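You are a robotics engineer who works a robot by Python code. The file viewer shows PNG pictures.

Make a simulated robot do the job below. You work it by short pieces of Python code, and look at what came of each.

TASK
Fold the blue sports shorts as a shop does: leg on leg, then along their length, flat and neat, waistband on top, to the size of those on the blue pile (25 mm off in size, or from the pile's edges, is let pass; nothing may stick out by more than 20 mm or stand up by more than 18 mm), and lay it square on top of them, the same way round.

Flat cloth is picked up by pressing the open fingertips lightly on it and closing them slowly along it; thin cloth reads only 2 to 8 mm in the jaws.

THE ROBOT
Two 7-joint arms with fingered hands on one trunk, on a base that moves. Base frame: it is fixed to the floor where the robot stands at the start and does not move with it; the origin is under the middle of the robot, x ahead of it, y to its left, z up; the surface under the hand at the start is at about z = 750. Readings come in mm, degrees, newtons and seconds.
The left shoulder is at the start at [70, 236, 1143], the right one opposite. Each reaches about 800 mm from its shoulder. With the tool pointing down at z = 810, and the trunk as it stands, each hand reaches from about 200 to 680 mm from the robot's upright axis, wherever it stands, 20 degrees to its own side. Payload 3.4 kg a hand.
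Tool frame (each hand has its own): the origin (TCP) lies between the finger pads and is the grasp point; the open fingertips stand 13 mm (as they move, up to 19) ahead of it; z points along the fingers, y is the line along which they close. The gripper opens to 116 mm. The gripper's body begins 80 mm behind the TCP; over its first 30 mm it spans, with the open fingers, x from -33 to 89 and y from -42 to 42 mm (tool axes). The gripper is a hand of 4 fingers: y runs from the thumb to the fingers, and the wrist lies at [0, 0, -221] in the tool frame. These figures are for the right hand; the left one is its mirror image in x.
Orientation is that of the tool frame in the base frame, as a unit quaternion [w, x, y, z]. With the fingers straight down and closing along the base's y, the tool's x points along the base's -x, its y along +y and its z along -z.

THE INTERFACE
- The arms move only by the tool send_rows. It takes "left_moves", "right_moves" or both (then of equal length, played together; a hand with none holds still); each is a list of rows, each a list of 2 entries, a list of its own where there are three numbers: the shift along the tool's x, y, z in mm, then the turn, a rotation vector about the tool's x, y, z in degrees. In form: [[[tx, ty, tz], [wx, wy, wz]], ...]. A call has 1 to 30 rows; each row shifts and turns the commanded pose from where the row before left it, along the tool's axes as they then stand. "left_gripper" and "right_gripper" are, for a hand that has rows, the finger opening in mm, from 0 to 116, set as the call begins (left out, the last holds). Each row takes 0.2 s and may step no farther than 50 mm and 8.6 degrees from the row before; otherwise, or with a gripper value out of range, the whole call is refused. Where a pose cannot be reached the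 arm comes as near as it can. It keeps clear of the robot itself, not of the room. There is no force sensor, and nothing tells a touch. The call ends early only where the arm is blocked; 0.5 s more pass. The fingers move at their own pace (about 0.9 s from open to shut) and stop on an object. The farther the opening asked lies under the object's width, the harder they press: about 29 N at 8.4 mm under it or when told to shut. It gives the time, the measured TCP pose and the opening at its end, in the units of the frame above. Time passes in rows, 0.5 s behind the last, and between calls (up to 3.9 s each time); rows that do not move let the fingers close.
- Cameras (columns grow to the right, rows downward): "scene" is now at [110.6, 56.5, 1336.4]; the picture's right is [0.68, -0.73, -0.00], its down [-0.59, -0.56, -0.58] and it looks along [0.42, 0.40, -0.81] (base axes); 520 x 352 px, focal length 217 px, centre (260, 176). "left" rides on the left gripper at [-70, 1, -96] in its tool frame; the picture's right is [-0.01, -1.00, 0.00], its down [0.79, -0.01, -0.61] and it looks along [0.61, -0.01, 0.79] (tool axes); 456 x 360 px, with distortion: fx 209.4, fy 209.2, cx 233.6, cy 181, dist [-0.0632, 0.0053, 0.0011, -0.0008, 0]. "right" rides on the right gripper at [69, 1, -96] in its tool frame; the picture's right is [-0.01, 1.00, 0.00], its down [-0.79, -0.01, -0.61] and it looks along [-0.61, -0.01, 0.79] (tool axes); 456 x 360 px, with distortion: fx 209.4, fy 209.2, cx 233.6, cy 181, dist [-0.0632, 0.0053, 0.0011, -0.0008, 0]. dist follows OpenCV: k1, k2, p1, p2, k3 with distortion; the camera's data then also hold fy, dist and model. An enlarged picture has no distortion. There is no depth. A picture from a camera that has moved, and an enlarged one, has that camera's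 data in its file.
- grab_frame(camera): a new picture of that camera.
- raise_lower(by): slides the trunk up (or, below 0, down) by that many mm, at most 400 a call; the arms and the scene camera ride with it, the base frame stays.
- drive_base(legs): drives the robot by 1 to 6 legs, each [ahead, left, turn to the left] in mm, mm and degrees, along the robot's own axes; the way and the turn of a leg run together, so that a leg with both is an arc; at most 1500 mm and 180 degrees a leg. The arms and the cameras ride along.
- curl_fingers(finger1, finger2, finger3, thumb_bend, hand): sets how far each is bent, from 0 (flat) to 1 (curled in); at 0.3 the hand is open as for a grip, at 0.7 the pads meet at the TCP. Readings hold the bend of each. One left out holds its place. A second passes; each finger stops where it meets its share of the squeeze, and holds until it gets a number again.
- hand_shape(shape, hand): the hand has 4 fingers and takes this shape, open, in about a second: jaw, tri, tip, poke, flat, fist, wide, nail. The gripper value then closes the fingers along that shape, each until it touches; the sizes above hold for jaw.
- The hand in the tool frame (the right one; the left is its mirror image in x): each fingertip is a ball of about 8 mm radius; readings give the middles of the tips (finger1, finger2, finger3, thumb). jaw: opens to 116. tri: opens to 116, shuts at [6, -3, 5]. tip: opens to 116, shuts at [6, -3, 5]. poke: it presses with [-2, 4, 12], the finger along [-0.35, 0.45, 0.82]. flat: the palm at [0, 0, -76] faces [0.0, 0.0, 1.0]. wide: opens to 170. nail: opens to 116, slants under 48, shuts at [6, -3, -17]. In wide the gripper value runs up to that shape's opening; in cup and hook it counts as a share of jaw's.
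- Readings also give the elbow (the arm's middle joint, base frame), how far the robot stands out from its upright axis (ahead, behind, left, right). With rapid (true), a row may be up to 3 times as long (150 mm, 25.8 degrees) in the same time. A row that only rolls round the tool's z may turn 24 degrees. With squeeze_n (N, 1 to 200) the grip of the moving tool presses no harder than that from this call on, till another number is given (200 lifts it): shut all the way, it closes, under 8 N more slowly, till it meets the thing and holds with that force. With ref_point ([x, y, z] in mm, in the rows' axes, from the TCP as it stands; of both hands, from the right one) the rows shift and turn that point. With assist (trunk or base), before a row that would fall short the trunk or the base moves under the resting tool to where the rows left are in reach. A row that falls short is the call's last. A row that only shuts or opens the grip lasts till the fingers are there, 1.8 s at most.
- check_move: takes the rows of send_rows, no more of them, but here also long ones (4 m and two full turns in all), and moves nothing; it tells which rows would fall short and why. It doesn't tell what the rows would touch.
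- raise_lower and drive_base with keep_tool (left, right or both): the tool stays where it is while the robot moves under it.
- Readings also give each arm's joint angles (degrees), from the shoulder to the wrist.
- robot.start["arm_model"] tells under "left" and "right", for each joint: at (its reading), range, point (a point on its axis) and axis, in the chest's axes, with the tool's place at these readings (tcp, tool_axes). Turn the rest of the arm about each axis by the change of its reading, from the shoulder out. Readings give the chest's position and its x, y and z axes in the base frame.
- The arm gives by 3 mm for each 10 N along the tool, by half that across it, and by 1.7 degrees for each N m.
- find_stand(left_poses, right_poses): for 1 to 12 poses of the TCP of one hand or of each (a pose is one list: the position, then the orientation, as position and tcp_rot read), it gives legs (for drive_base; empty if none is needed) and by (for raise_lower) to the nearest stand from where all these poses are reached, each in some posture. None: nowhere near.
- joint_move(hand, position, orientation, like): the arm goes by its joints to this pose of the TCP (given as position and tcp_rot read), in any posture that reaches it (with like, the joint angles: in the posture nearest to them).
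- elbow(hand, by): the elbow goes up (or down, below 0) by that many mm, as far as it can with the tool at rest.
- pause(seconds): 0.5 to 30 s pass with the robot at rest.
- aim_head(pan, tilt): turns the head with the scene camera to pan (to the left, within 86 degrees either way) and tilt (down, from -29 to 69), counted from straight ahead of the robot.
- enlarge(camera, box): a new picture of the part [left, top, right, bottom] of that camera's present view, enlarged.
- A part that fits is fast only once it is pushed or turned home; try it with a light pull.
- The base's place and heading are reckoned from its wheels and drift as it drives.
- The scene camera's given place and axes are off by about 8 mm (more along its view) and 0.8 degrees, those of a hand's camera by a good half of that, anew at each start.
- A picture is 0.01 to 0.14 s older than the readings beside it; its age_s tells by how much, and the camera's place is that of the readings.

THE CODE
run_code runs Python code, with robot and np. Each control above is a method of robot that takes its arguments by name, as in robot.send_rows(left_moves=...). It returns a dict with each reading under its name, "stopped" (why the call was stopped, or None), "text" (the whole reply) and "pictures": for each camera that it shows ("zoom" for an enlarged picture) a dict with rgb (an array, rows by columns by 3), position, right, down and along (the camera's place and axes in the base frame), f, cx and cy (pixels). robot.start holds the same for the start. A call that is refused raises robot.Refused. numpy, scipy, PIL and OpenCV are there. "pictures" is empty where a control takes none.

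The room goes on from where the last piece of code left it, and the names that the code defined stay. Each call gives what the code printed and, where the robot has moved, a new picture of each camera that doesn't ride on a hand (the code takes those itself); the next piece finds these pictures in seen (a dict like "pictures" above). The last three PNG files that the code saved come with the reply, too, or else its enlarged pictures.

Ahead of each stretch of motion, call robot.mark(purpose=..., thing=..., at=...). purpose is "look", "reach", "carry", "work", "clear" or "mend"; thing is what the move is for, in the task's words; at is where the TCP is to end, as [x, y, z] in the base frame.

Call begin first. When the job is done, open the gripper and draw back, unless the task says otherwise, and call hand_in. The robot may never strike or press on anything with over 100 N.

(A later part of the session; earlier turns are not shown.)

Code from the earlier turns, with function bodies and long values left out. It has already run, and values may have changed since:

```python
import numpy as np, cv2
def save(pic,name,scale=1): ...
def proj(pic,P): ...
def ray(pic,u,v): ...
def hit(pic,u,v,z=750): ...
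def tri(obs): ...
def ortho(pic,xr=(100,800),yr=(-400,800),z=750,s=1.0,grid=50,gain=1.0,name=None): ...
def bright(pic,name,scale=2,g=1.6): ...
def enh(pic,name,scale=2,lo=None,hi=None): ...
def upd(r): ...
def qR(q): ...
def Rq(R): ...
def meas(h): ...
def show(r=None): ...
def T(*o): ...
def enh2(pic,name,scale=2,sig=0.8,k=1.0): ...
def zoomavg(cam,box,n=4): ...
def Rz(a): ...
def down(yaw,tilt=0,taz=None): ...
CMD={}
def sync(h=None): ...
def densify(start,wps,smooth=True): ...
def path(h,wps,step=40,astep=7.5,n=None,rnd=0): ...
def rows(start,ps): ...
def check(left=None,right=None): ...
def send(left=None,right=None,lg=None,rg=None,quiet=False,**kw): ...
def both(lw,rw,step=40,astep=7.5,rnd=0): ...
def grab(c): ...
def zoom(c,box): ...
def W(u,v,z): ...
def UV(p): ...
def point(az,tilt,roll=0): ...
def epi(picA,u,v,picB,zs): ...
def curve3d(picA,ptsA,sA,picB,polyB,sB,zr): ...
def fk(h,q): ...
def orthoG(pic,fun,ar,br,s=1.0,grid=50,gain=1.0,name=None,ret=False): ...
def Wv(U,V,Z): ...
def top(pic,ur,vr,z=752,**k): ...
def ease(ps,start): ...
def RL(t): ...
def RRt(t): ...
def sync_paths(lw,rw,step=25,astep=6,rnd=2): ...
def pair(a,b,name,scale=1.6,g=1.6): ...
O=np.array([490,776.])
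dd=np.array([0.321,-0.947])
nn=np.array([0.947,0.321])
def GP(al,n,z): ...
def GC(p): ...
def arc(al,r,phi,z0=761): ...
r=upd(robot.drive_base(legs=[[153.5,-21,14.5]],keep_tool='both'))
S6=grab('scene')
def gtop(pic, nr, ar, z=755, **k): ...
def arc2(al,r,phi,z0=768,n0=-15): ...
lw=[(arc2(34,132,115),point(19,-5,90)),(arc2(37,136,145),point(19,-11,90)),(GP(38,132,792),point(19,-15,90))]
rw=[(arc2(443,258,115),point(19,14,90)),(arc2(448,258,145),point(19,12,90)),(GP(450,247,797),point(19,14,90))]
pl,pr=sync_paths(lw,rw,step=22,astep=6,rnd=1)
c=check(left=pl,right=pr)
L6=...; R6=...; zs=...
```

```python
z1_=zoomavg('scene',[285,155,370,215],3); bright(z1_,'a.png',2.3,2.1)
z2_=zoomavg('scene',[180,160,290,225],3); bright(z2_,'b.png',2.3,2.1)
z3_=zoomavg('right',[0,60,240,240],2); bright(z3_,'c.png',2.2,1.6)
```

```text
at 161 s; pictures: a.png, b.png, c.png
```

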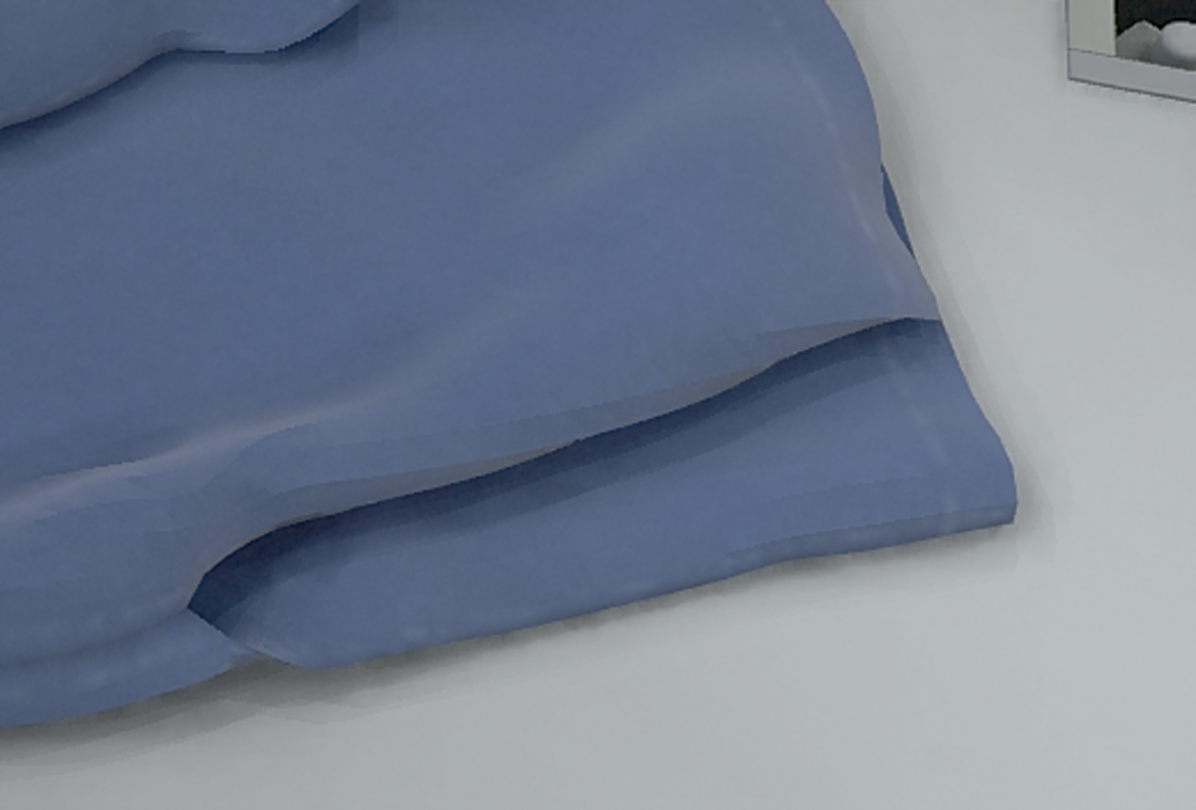

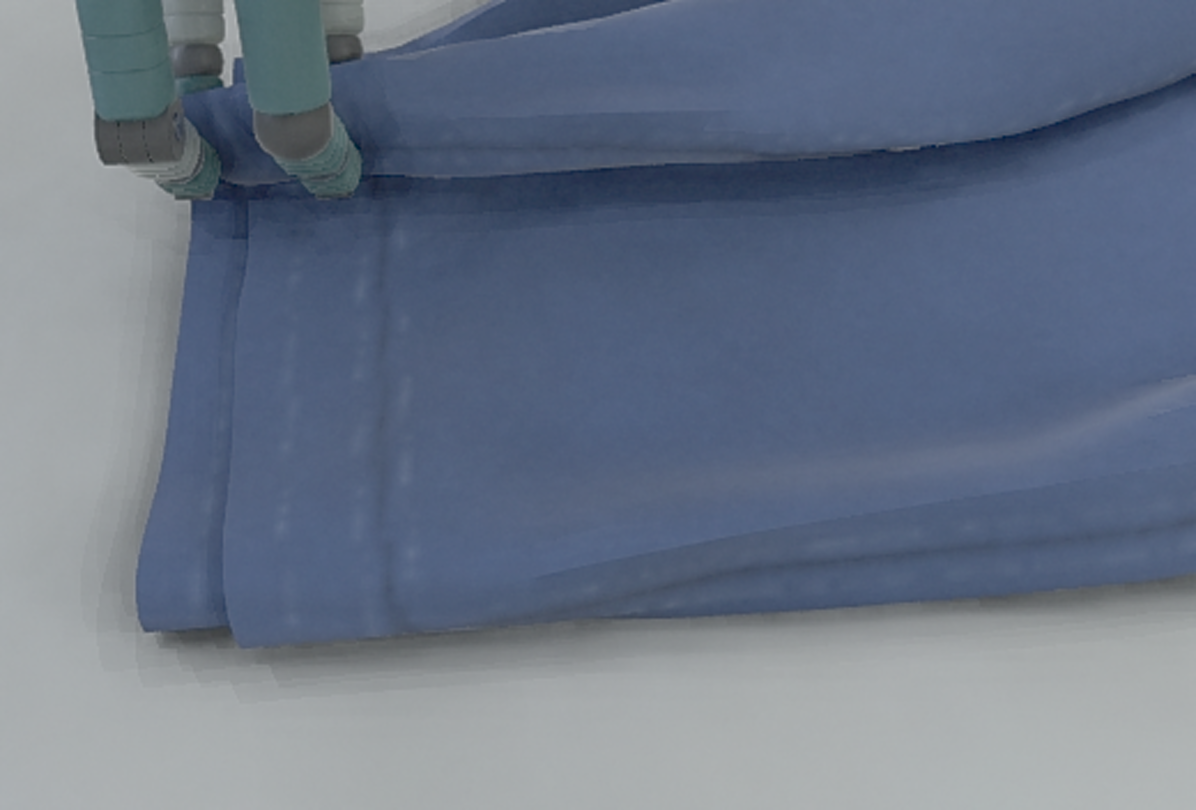

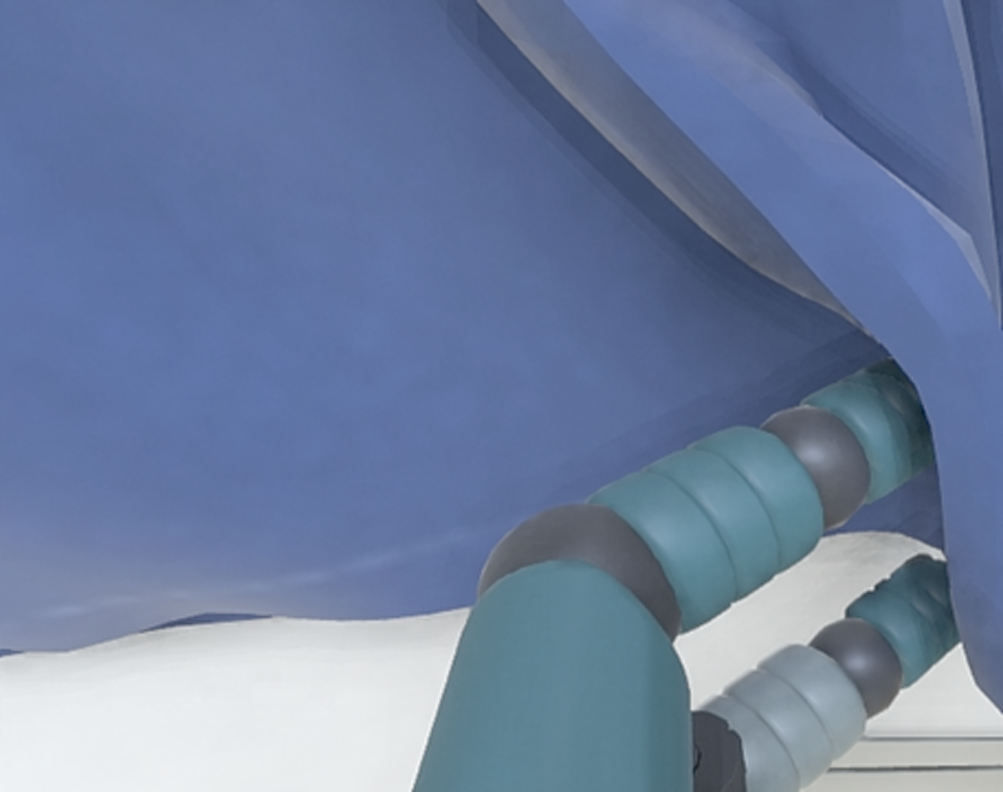

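```python
def intool(h,pic,u,v,axis=1,val=0):
    p,R=meas(h); o,d=ray(pic,u,v); o=R.inv().apply(o-p); d=R.inv().apply(d); return o,d
for h,pic,u,v in[('right',R6,(1125-729.6)/1.6,373/1.6),('left',L6,384/1.6,357/1.6)]:
    o,d=intool(h,pic,u,v); sg=-1 if h=='right' else 1
    print(h,[np.round(o+d*(sg*x-o[0])/d[0],1) for x in(24,28,33,38)])
for z in(760,770,780): print(z,'upper inner',GC(hit(z1_,940/2.3,320/2.3,z)),'lower inner',GC(hit(z1_,1015/2.3,520/2.3,z-7)),'crotch',GC(hit(z1_,188/2.3,607/2.3,z)),'waist fold',GC(hit(z2_,240/2.3,645/2.3,z)))
```

```text
right [array([-24. ,   6.9, -21.8]), array([-28. ,   7.2, -18.6]), array([-33. ,   7.6, -14.6]), array([-38. ,   7.9, -10.6])]
left [array([ 24. ,  -4.4, -13.9]), array([ 28. ,  -4.6, -10.4]), array([33. , -4.8, -6. ]), array([38. , -5.1, -1.7])]
760 upper inner [470.3  81.7 760. ] lower inner [474.7  34.2 753. ] crotch [292.2  20.  760. ] waist fold [ 29.5  -9.2 760. ]
770 upper inner [464.7  75.3 770. ] lower inner [469.1  28.7 763. ] crotch [289.9  14.7 770. ] waist fold [ 32.1 -13.9 770. ]
780 upper inner [459.3  68.9 780. ] lower inner [463.6  23.3 773. ] crotch [287.7   9.4 780. ] waist fold [ 34.8 -18.6 780. ]
at 161 s; pictures: none, as the robot has not moved
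```

```python
robot.mark(purpose='mend',thing='blue sports shorts, leg on leg',at=list(GP(450,250,778)))
lw=[(GP(38,85,838),point(19,-8,90)),(GP(37,22,882),point(19,0,90))]
rw=[(GP(450,150,900),point(19,12,90)),(GP(449,30,1000),point(19,14,90))]
pl,pr=sync_paths(lw,rw,step=25,astep=6,rnd=1)
print(len(pl),[round(float(np.linalg.norm(a[0]-b[0]))) for a,b in zip(pl,pr)])
c=check(left=pl,right=pr)
if 'every row is in reach' in c['text']:
    send(left=pl,right=pr)
    zs=zoomavg('scene',[140,85,440,255],1); bright(zs,'a.png',2.5,2.0)
    L6=grab('left'); R6=grab('right'); pair(L6,R6,'p0.png')
```

```text
12 [426, 424, 423, 422, 422, 422, 422, 422, 423, 425, 427, 429]
every row is in reach
left fingertips at the last pose, as now bent (base frame): [[429.0, 800.0, 880.0], [411.0, 833.0, 880.0], [398.0, 827.0, 880.0], [414.0, 792.0, 879.0]]
right fingertips at the last pose, as now bent (base frame): [[604.0, 470.0, 1000.0], [622.0, 436.0, 1000.0], [609.0, 430.0, 996.0], [590.0, 462.0, 996.0]]
left at [413.1 812.9 881.7] err [-0.4 -0.6 -0.3] ang 0.2 gap 10.8 tipz [2.0, 2.6, 1.7, 2.5] q [82.5, 48.5, -82.6, 117.2, 86.5, -93.7, 71.9]
right at [606.1 448.7 999.2] err [ 0.2 -0.4 -0.8] ang 0.2 gap 10.5 tipz [1.7, 2.0, 2.3, 1.7] q [92.1, 68.6, -71.8, 120.7, 90.1, -97.4, 48.1]
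at 165 s; pictures: scene, a.png, p0.png
```

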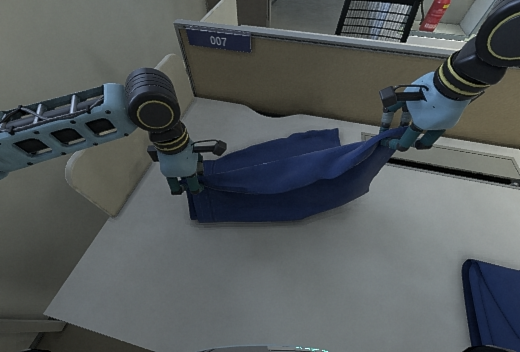

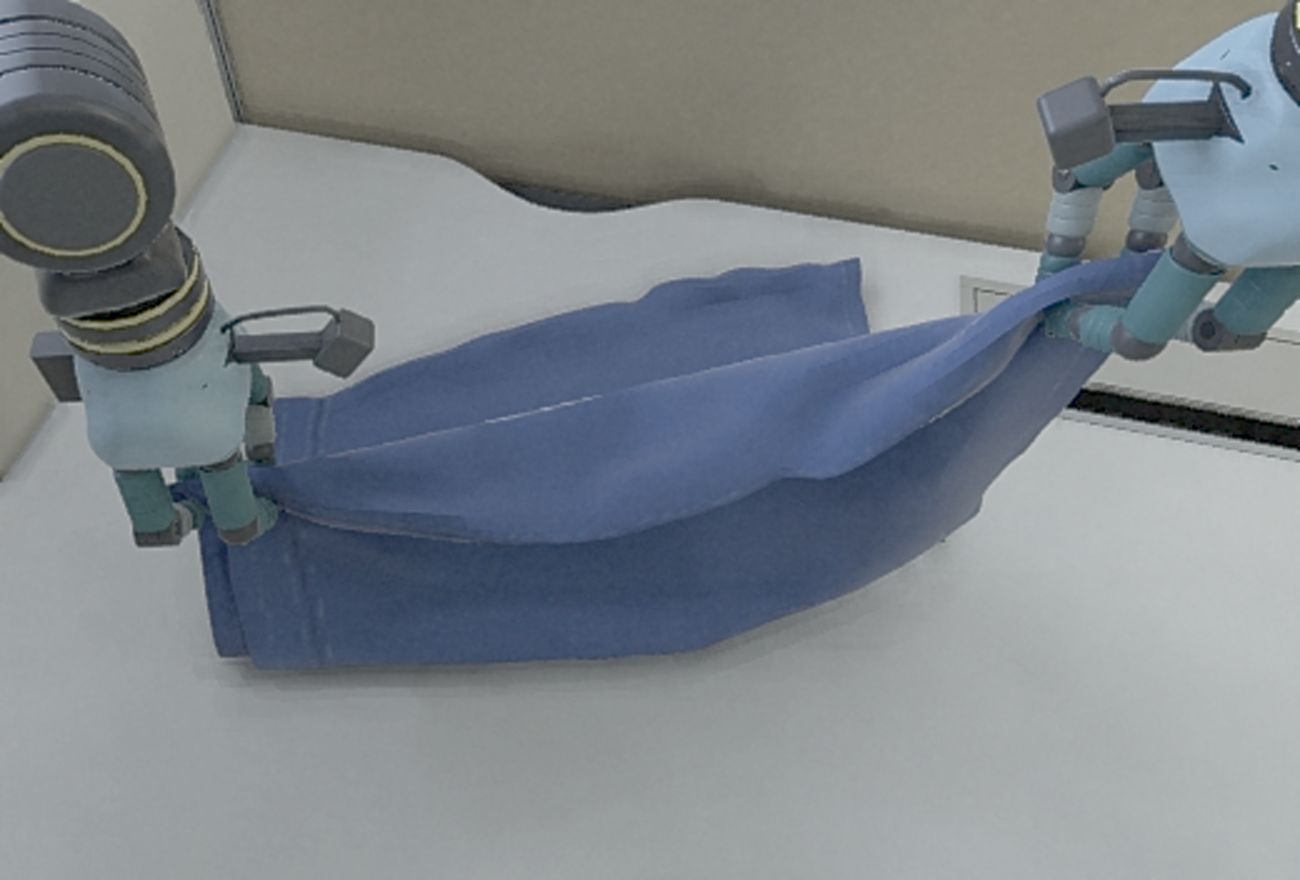

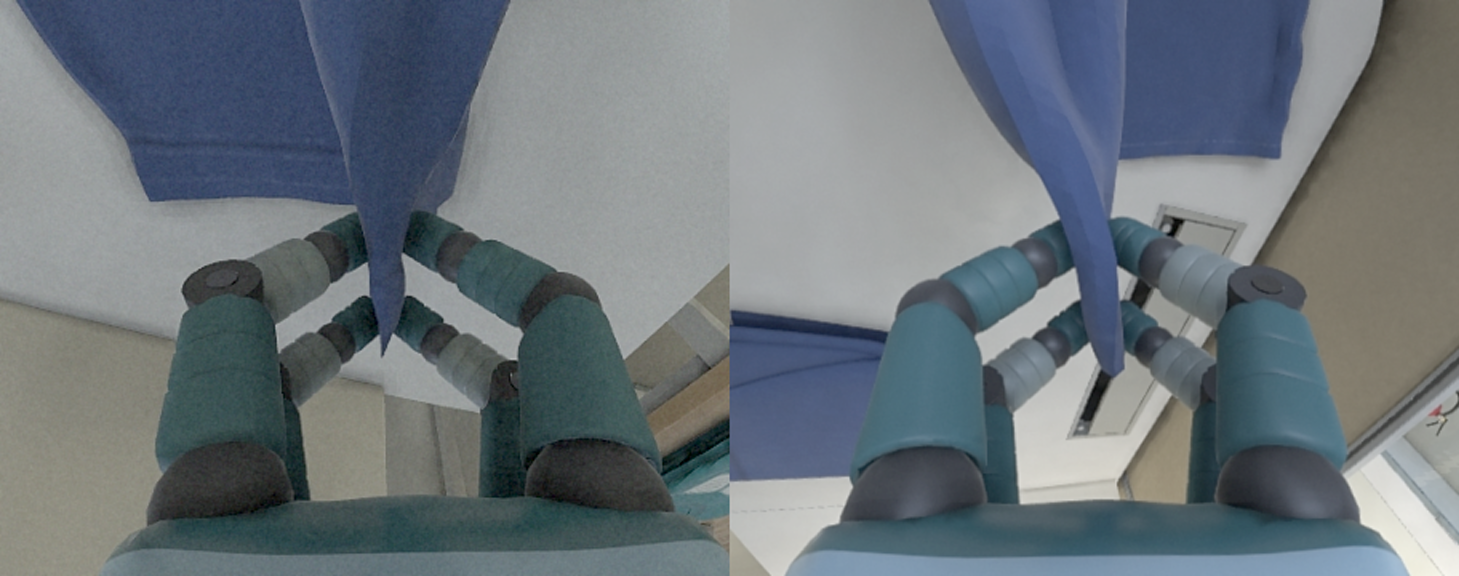

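```python
for z in(760,780,800,820): print(z,GC(hit(zs,980/2.5,510/2.5,z)),GC(hit(zs,705/2.5,650/2.5,z)))
print('lower',GC(hit(zs,943/2.5,541/2.5,755)),'outer',GC(hit(zs,860/2.5,258/2.5,760)),'waist',GC(hit(zs,276/2.5,398/2.5,755)))
print('hand cams',GC(hit(L6,149/1.6,200/1.6,755)),GC(hit(R6,(1280-729.6)/1.6,158/1.6,760)))
z1_=zoom('scene',[290,160,390,230]); bright(z1_,'a.png',2.3,2.3)
```

```text
760 [501.6  53.1 760. ] [298.5 -36.7 760. ]
780 [489.4  41.3 780. ] [293.8 -45.2 780. ]
800 [477.1  29.4 800. ] [289.  -53.7 800. ]
820 [464.9  17.6 820. ] [284.3 -62.3 820. ]
lower [471.8  33.5 755. ] outer [485.3 299.6 760. ] waist [ 15.8 183.1 755. ]
hand cams [ 16.2 181.1 755. ] [487.7 300.1 760. ]
at 166 s; pictures: a.png
```

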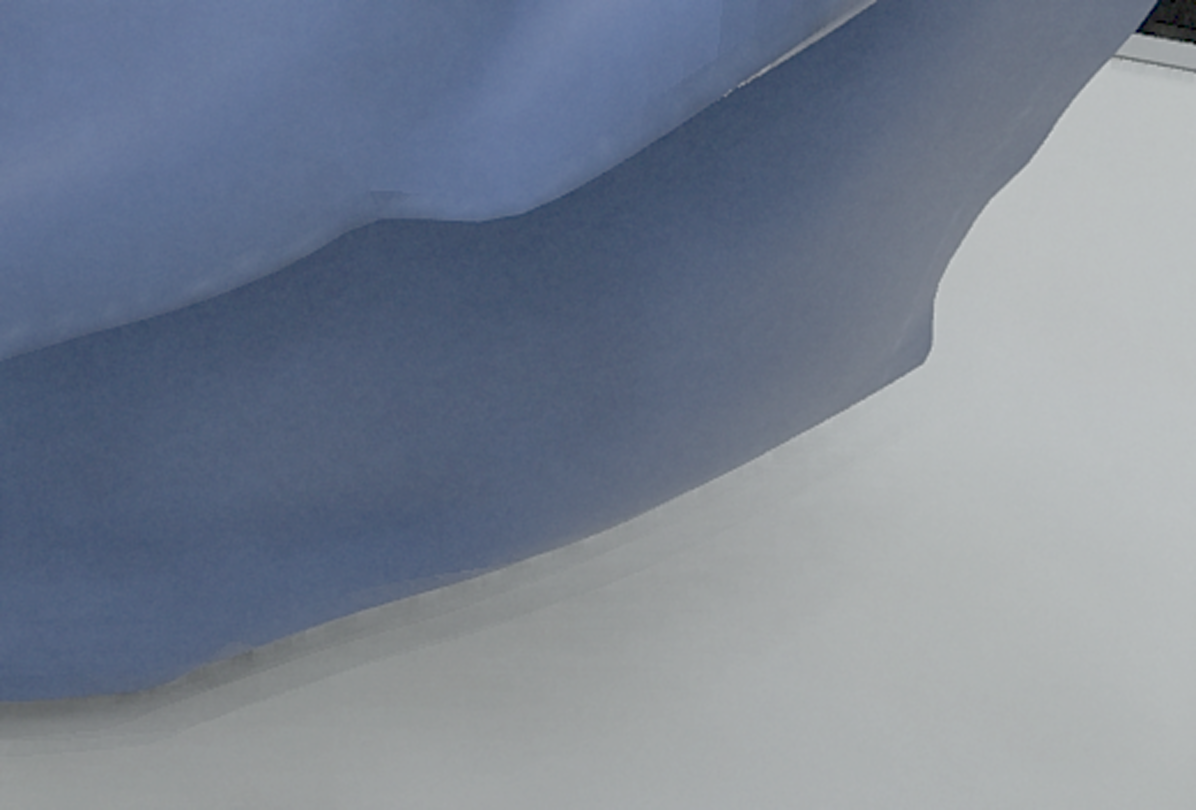

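```python
lw=[(GP(37,22,870),point(19,0,90)),(GP(37,42,848),point(19,-3,90)),(GP(38,120,788),point(19,-14,90)),(GP(38,131,776),point(19,-15,90))]
rw=[(GP(449,26,968),point(19,14,90)),(GP(449,62,928),point(19,13,90)),(GP(450,222,792),point(19,10,90)),(GP(450,241,777),point(19,10,90))]
pl,pr=sync_paths(lw,rw,step=18,astep=6,rnd=1)
print(len(pl),[round(float(np.linalg.norm(a[0]-b[0]))) for a,b in zip(pl,pr)])
c=check(left=pl,right=pr)
if 'every row is in reach' in c['text']:
    robot.mark(purpose='work',thing='blue sports shorts, leg on leg',at=list(GP(450,241,777)))
    send(left=pl,right=pr)
    zs=zoomavg('scene',[140,95,400,255],2); bright(zs,'a.png',2.5,2.0); gtop(zs,(-100,400),(-100,600),z=760,s=1.7,gain=2.0,name='o.png')
    L6=grab('left'); R6=grab('right'); pair(L6,R6,'p0.png')
```

```text
18 [426, 423, 422, 421, 420, 419, 419, 418, 418, 418, 419, 419, 420, 421, 422, 423, 425, 426]
every row is in reach
left fingertips at the last pose, as now bent (base frame): [[527.0, 848.0, 772.0], [508.0, 881.0, 773.0], [496.0, 875.0, 776.0], [511.0, 840.0, 776.0]]
right fingertips at the last pose, as now bent (base frame): [[793.0, 564.0, 777.0], [811.0, 531.0, 777.0], [798.0, 524.0, 774.0], [779.0, 557.0, 774.0]]
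left at [511.2 861.5 776.4] err [-0.1 -0.1  0.4] ang 0.1 gap 10.8 tipz [2.0, 2.6, 1.7, 2.5] q [75.2, 24.6, -86.7, 62.6, 89.2, -92.1, 41.7]
right at [795.3 543.7 777.7] err [0.5 0.6 0.7] ang 0.2 gap 10.5 tipz [1.7, 2.0, 2.3, 1.7] q [75.3, 25.1, -82.3, 45.2, 76.5, -71.7, 16.9]
at 170 s; pictures: scene, a.png, o.png, p0.png
```

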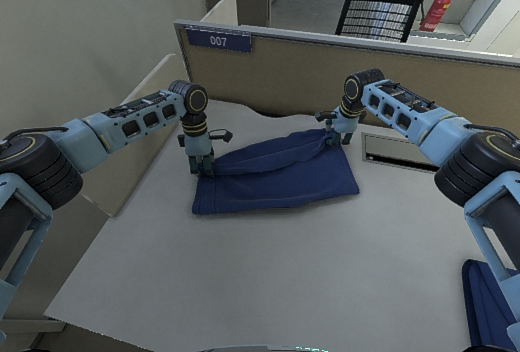

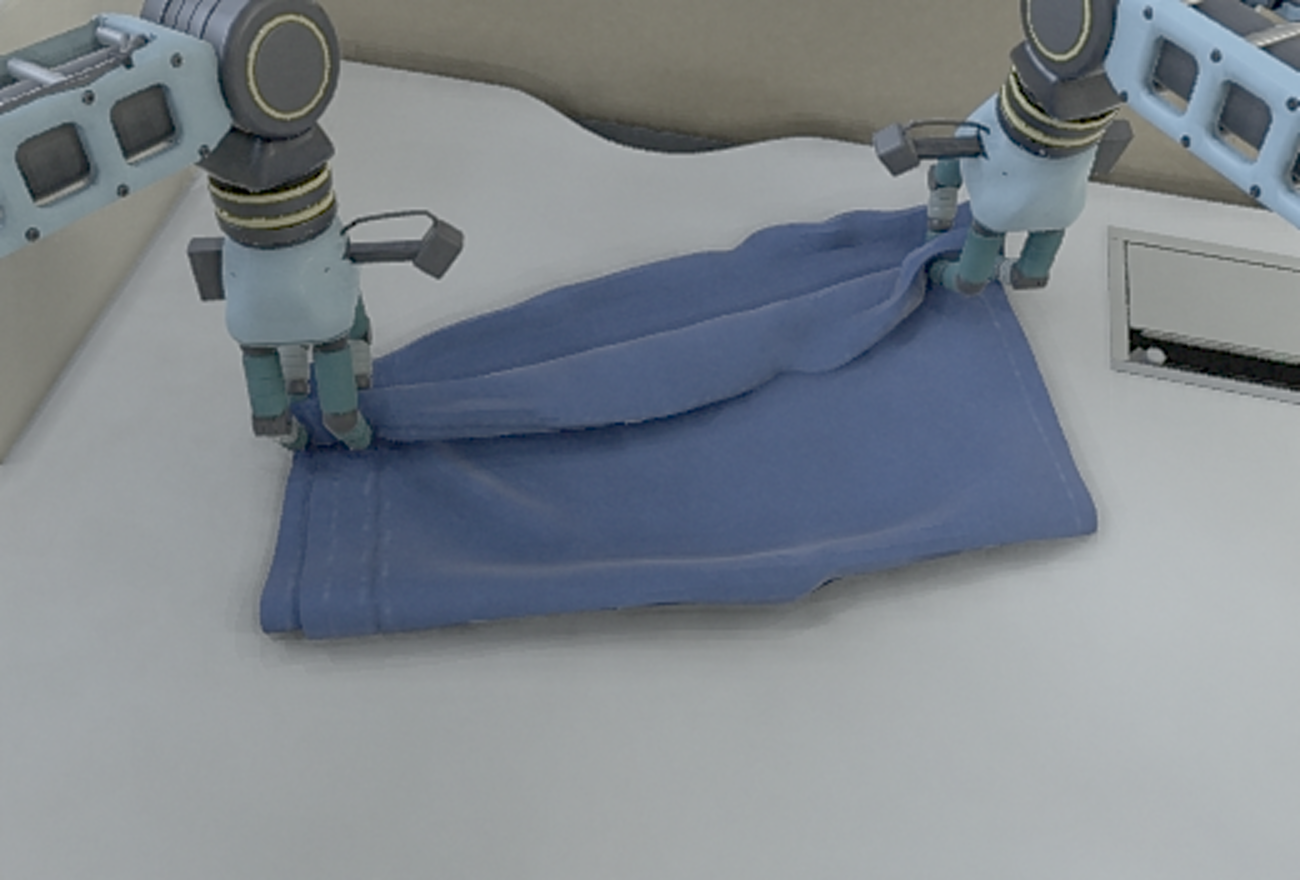

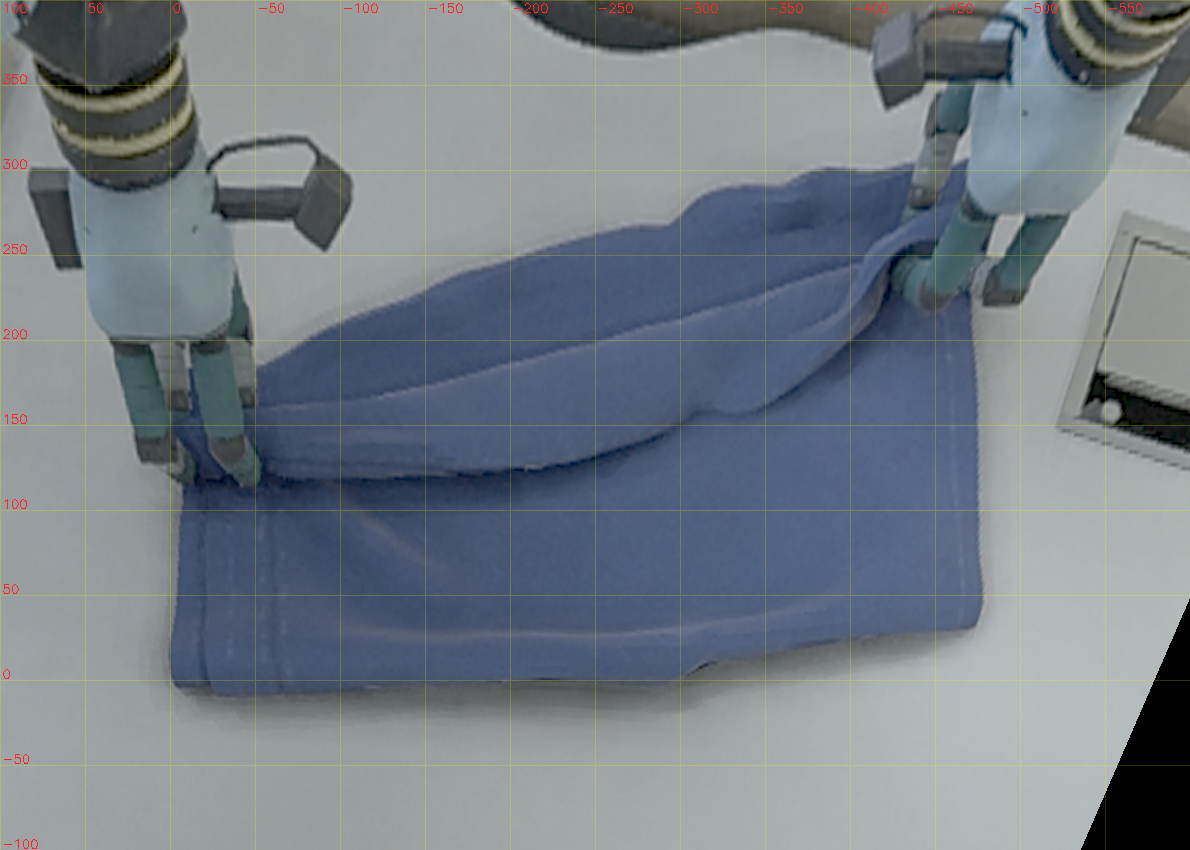

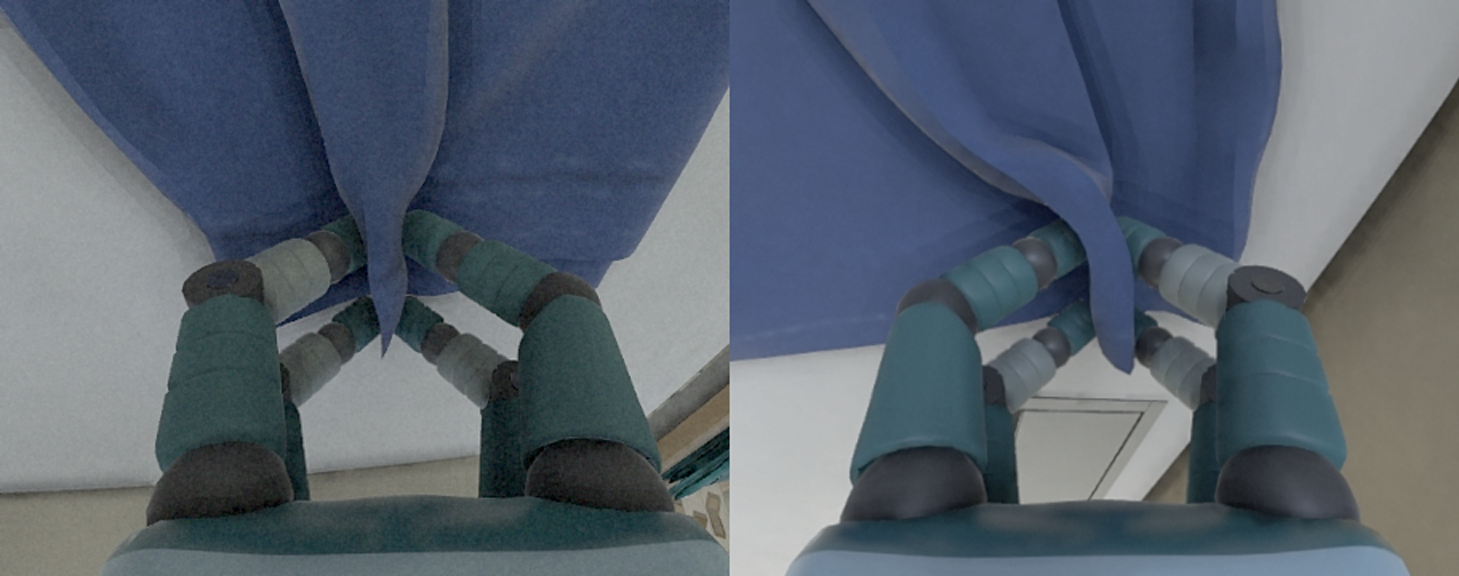

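```python
l1=[(GP(38,134,778),point(19,-8,90)),(GP(38,137,777),point(19,0,90)),(GP(38,140,777),point(19,3,90))]
r1=[(GP(450,243,779),point(19,11,90)),(GP(450,246,781),point(19,13,90)),(GP(450,249,782),point(19,15,90))]
l2=[(GP(38,140+11*k,777+0.7*k),point(19,3+2*k,90)) for k in range(1,7)]
r2=[(GP(450,249+10*k,782+1.0*k),point(19,15+2.4*k,90)) for k in range(1,7)]
c=check(left=l1+l2,right=r1+r2)
if 'every row is in reach' in c['text']:
    send(left=l1,right=r1,lg=40,rg=40)
    pair(grab('left'),grab('right'),'p0.png')
    send(left=l2,right=r2)
    pair(grab('left'),grab('right'),'p1.png')
    zs=zoomavg('scene',[140,95,400,255],2); gtop(zs,(-100,400),(-100,600),z=760,s=1.7,gain=2.0,name='o.png')
```

```text
every row is in reach
left fingertips at the last pose, as now bent (base frame): [[594.0, 882.0, 782.0], [576.0, 915.0, 782.0], [564.0, 909.0, 778.0], [580.0, 875.0, 777.0]]
right fingertips at the last pose, as now bent (base frame): [[853.0, 595.0, 790.0], [871.0, 562.0, 791.0], [860.0, 556.0, 783.0], [841.0, 589.0, 782.0]]
left at [519.8 865.2 777.5] err [ 0.4 -0.5  0.5] ang 0.4 gap 41.9 tipz [4.9, 4.1, 5.1, 3.4] q [77.2, 35.0, -91.2, 85.1, 77.2, -78.7, 55.4]
right at [802.3 547.7 782.3] err [0.3 1.  0.3] ang 0.2 gap 40.0 tipz [4.7, 4.7, 4.8, 4.7] q [76.0, 28.8, -85.0, 51.8, 76.0, -66.7, 20.9]
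left at [578.3 895.3 782.1] err [-0.  -0.   0.9] ang 0.2 gap 41.2 tipz [5.7, 4.1, 5.1, 4.5] q [77.1, 31.9, -90.7, 78.1, 68.6, -70.9, 53.6]
right at [855.9 574.6 789.2] err [0.3 0.9 1.2] ang 0.3 gap 40.3 tipz [4.7, 4.7, 4.6, 4.5] q [74.5, 24.8, -83.5, 44.6, 69.8, -51.8, 20.5]
at 173 s; pictures: scene, p0.png, p1.png, o.png
```

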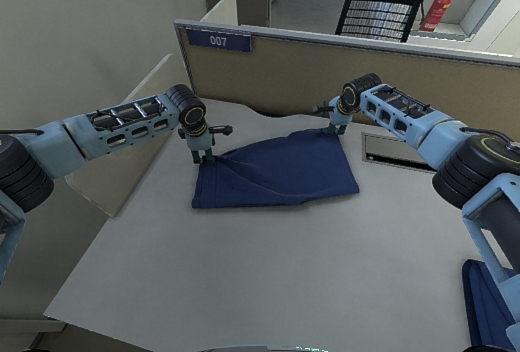

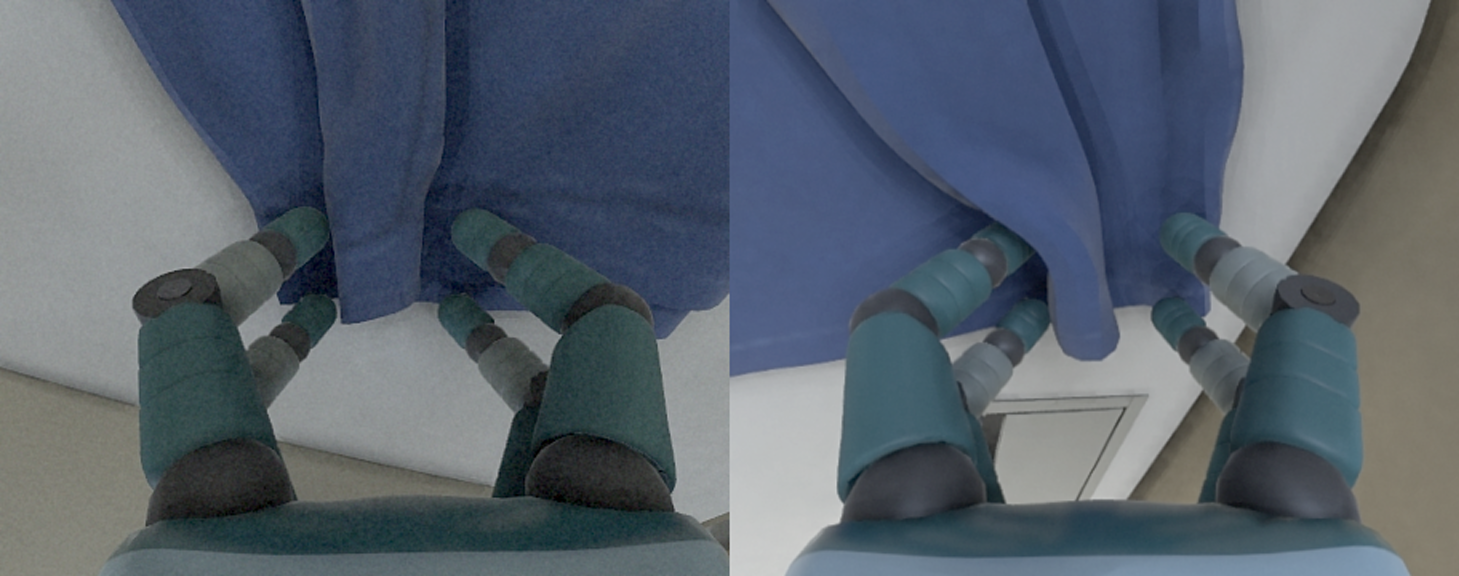

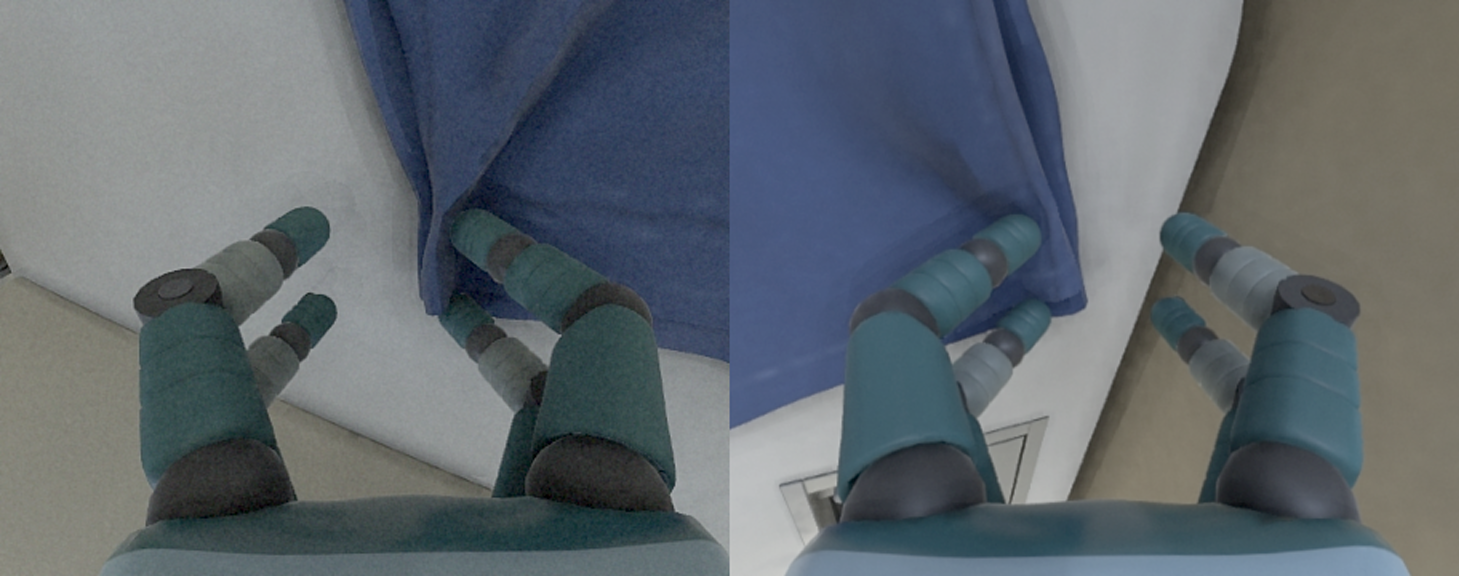

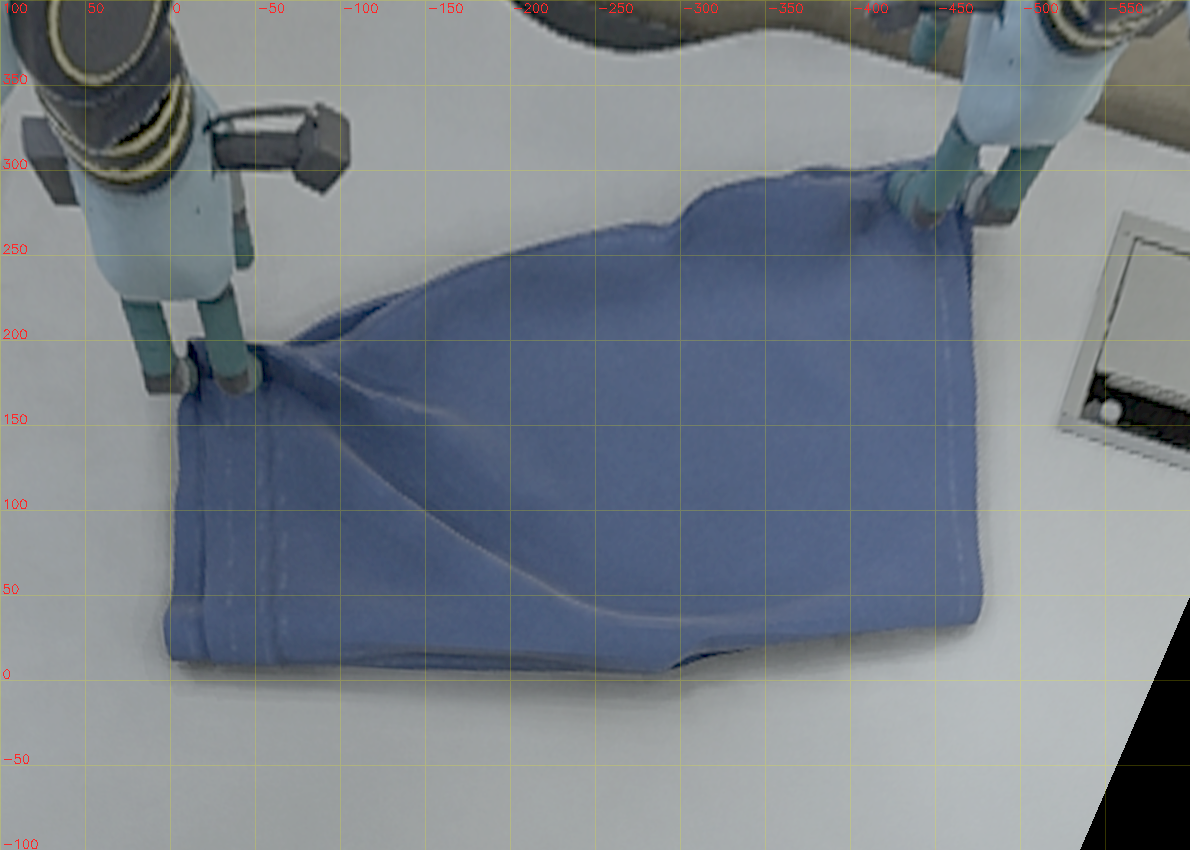

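```python
robot.mark(purpose='clear',thing='blue sports shorts',at=list(GP(60,200,900)))
l1=[(GP(38,199,781),point(19,15,90)),(GP(38,192,781),point(19,15,90)),(GP(38,190,792),point(19,15,90)),(GP(38,190,820),point(19,12,90)),(GP(30,195,860),point(19,8,90)),(GP(20,200,900),point(19,4,90))]
r1=[(GP(450,309,794),point(19,29,90)),(GP(452,306,812),point(19,28,90)),(GP(460,295,840),point(19,25,90)),(GP(475,270,870),point(19,20,90)),(GP(490,235,890),point(19,14,90)),(GP(500,200,905),point(19,8,90))]
send(left=l1,right=r1)
zs=zoomavg('scene',[160,100,390,235],3); bright(zs,'a.png',2.5,2.0); gtop(zs,(-60,360),(-50,550),z=760,s=2,gain=2.0,name='o.png')
pair(grab('left'),grab('right'),'p1.png')
```

```text
left at [565.2 907.7 900.5] err [ 0.4 -1.   0.5] ang 0.3 gap 41.9 tipz [5.7, 4.1, 5.1, 4.0] q [88.3, 30.7, -84.5, 71.2, 84.4, -90.7, 43.7]
right at [781.4 480.9 905.2] err [0.7 0.9 0.2] ang 0.3 gap 40.0 tipz [4.7, 4.7, 4.6, 4.5] q [87.4, 41.6, -81.9, 65.4, 82.6, -87.0, 19.7]
at 175 s; pictures: scene, a.png, o.png, p1.png
```

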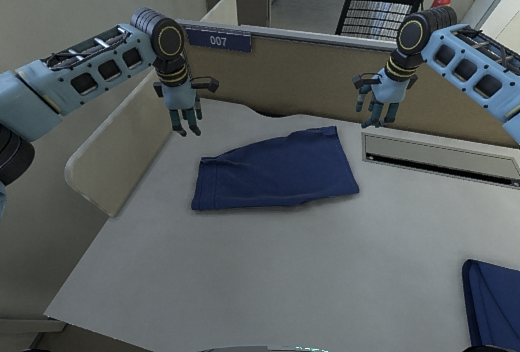

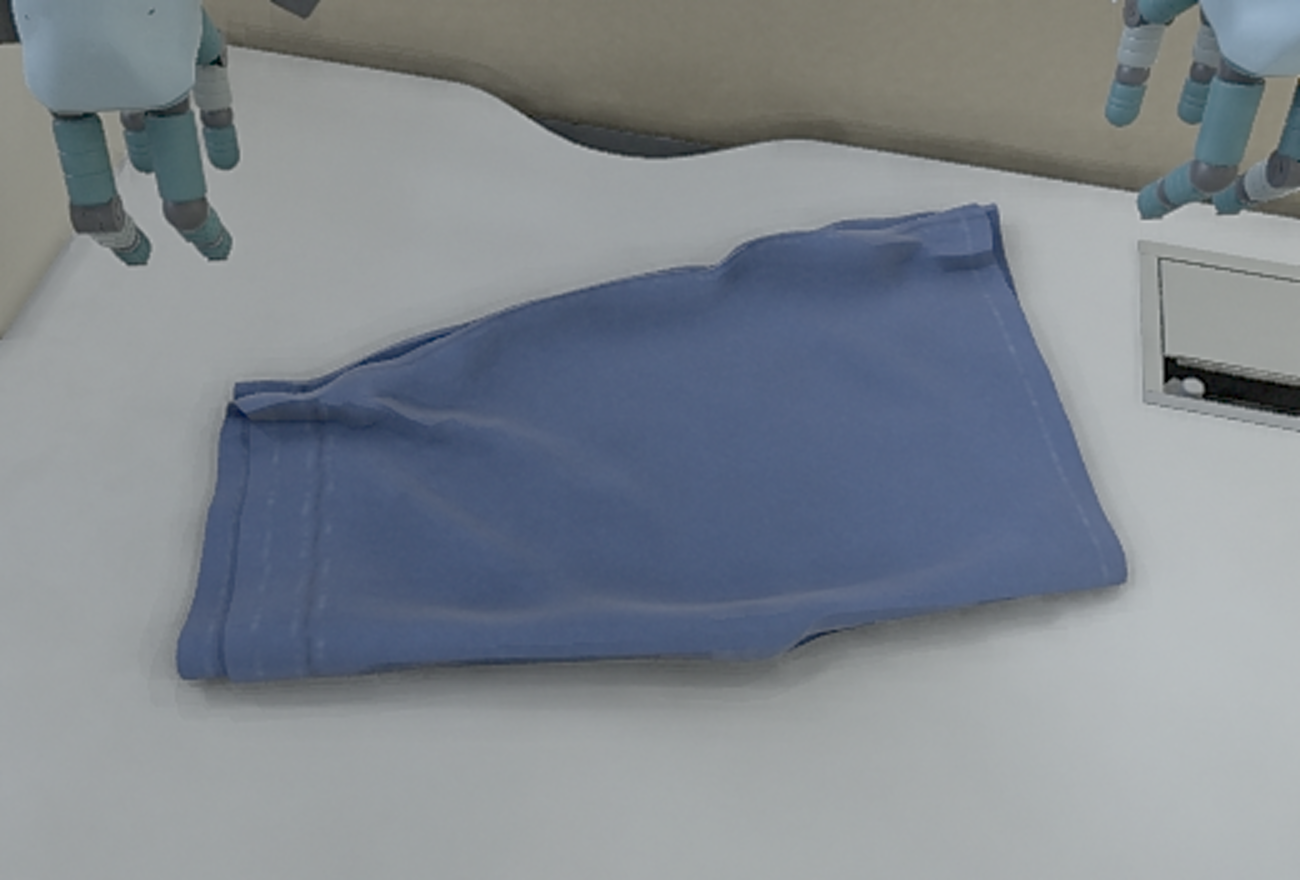

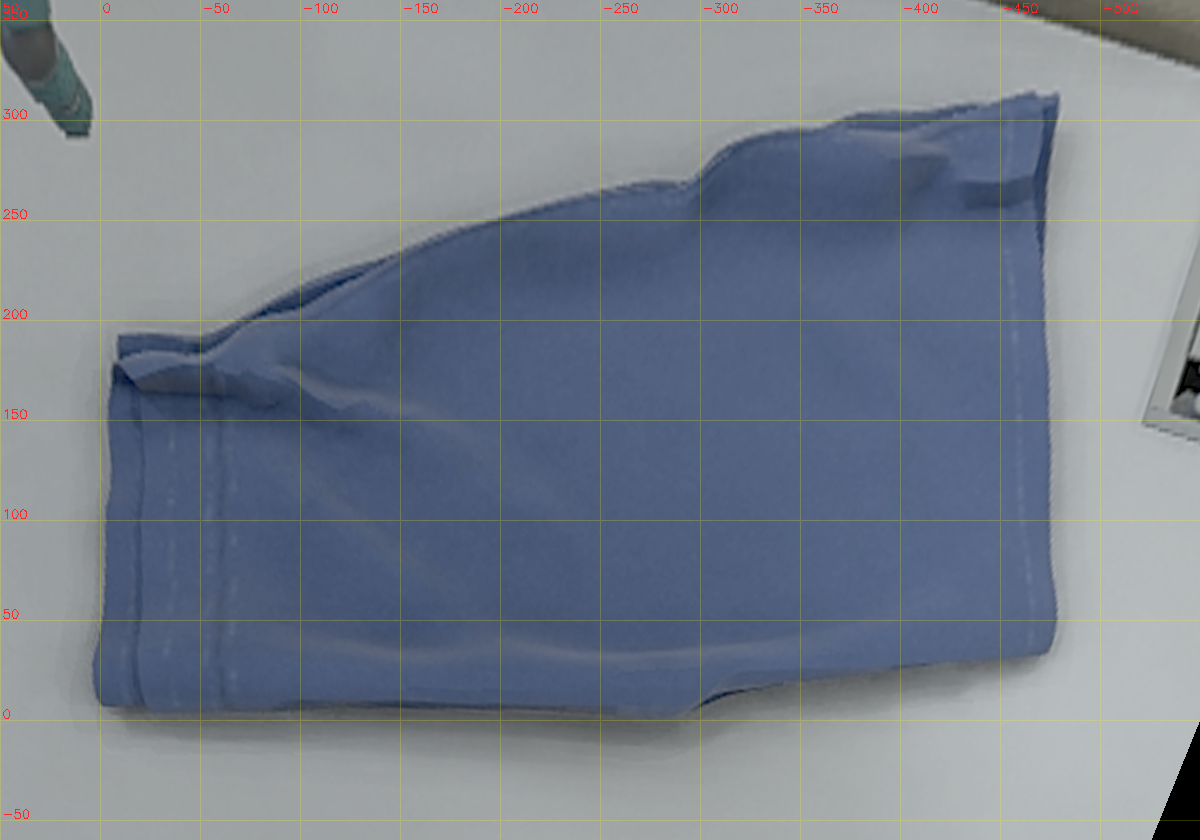

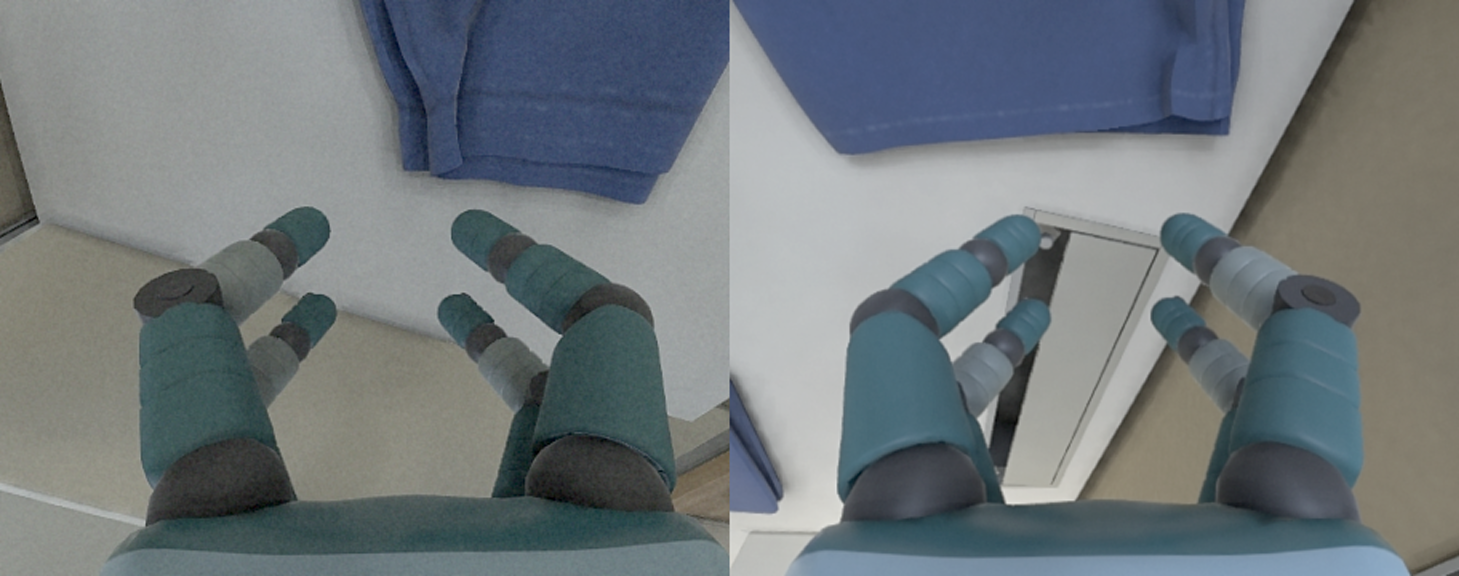

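```python
zl=zoomavg('left',[215,20,440,140],3); bright(zl,'a.png',2.4,1.7)
z2_=zoomavg('scene',[188,145,250,190],3); bright(z2_,'b.png',2.3,2.1)
```

```text
at 175 s; pictures: a.png, b.png
```

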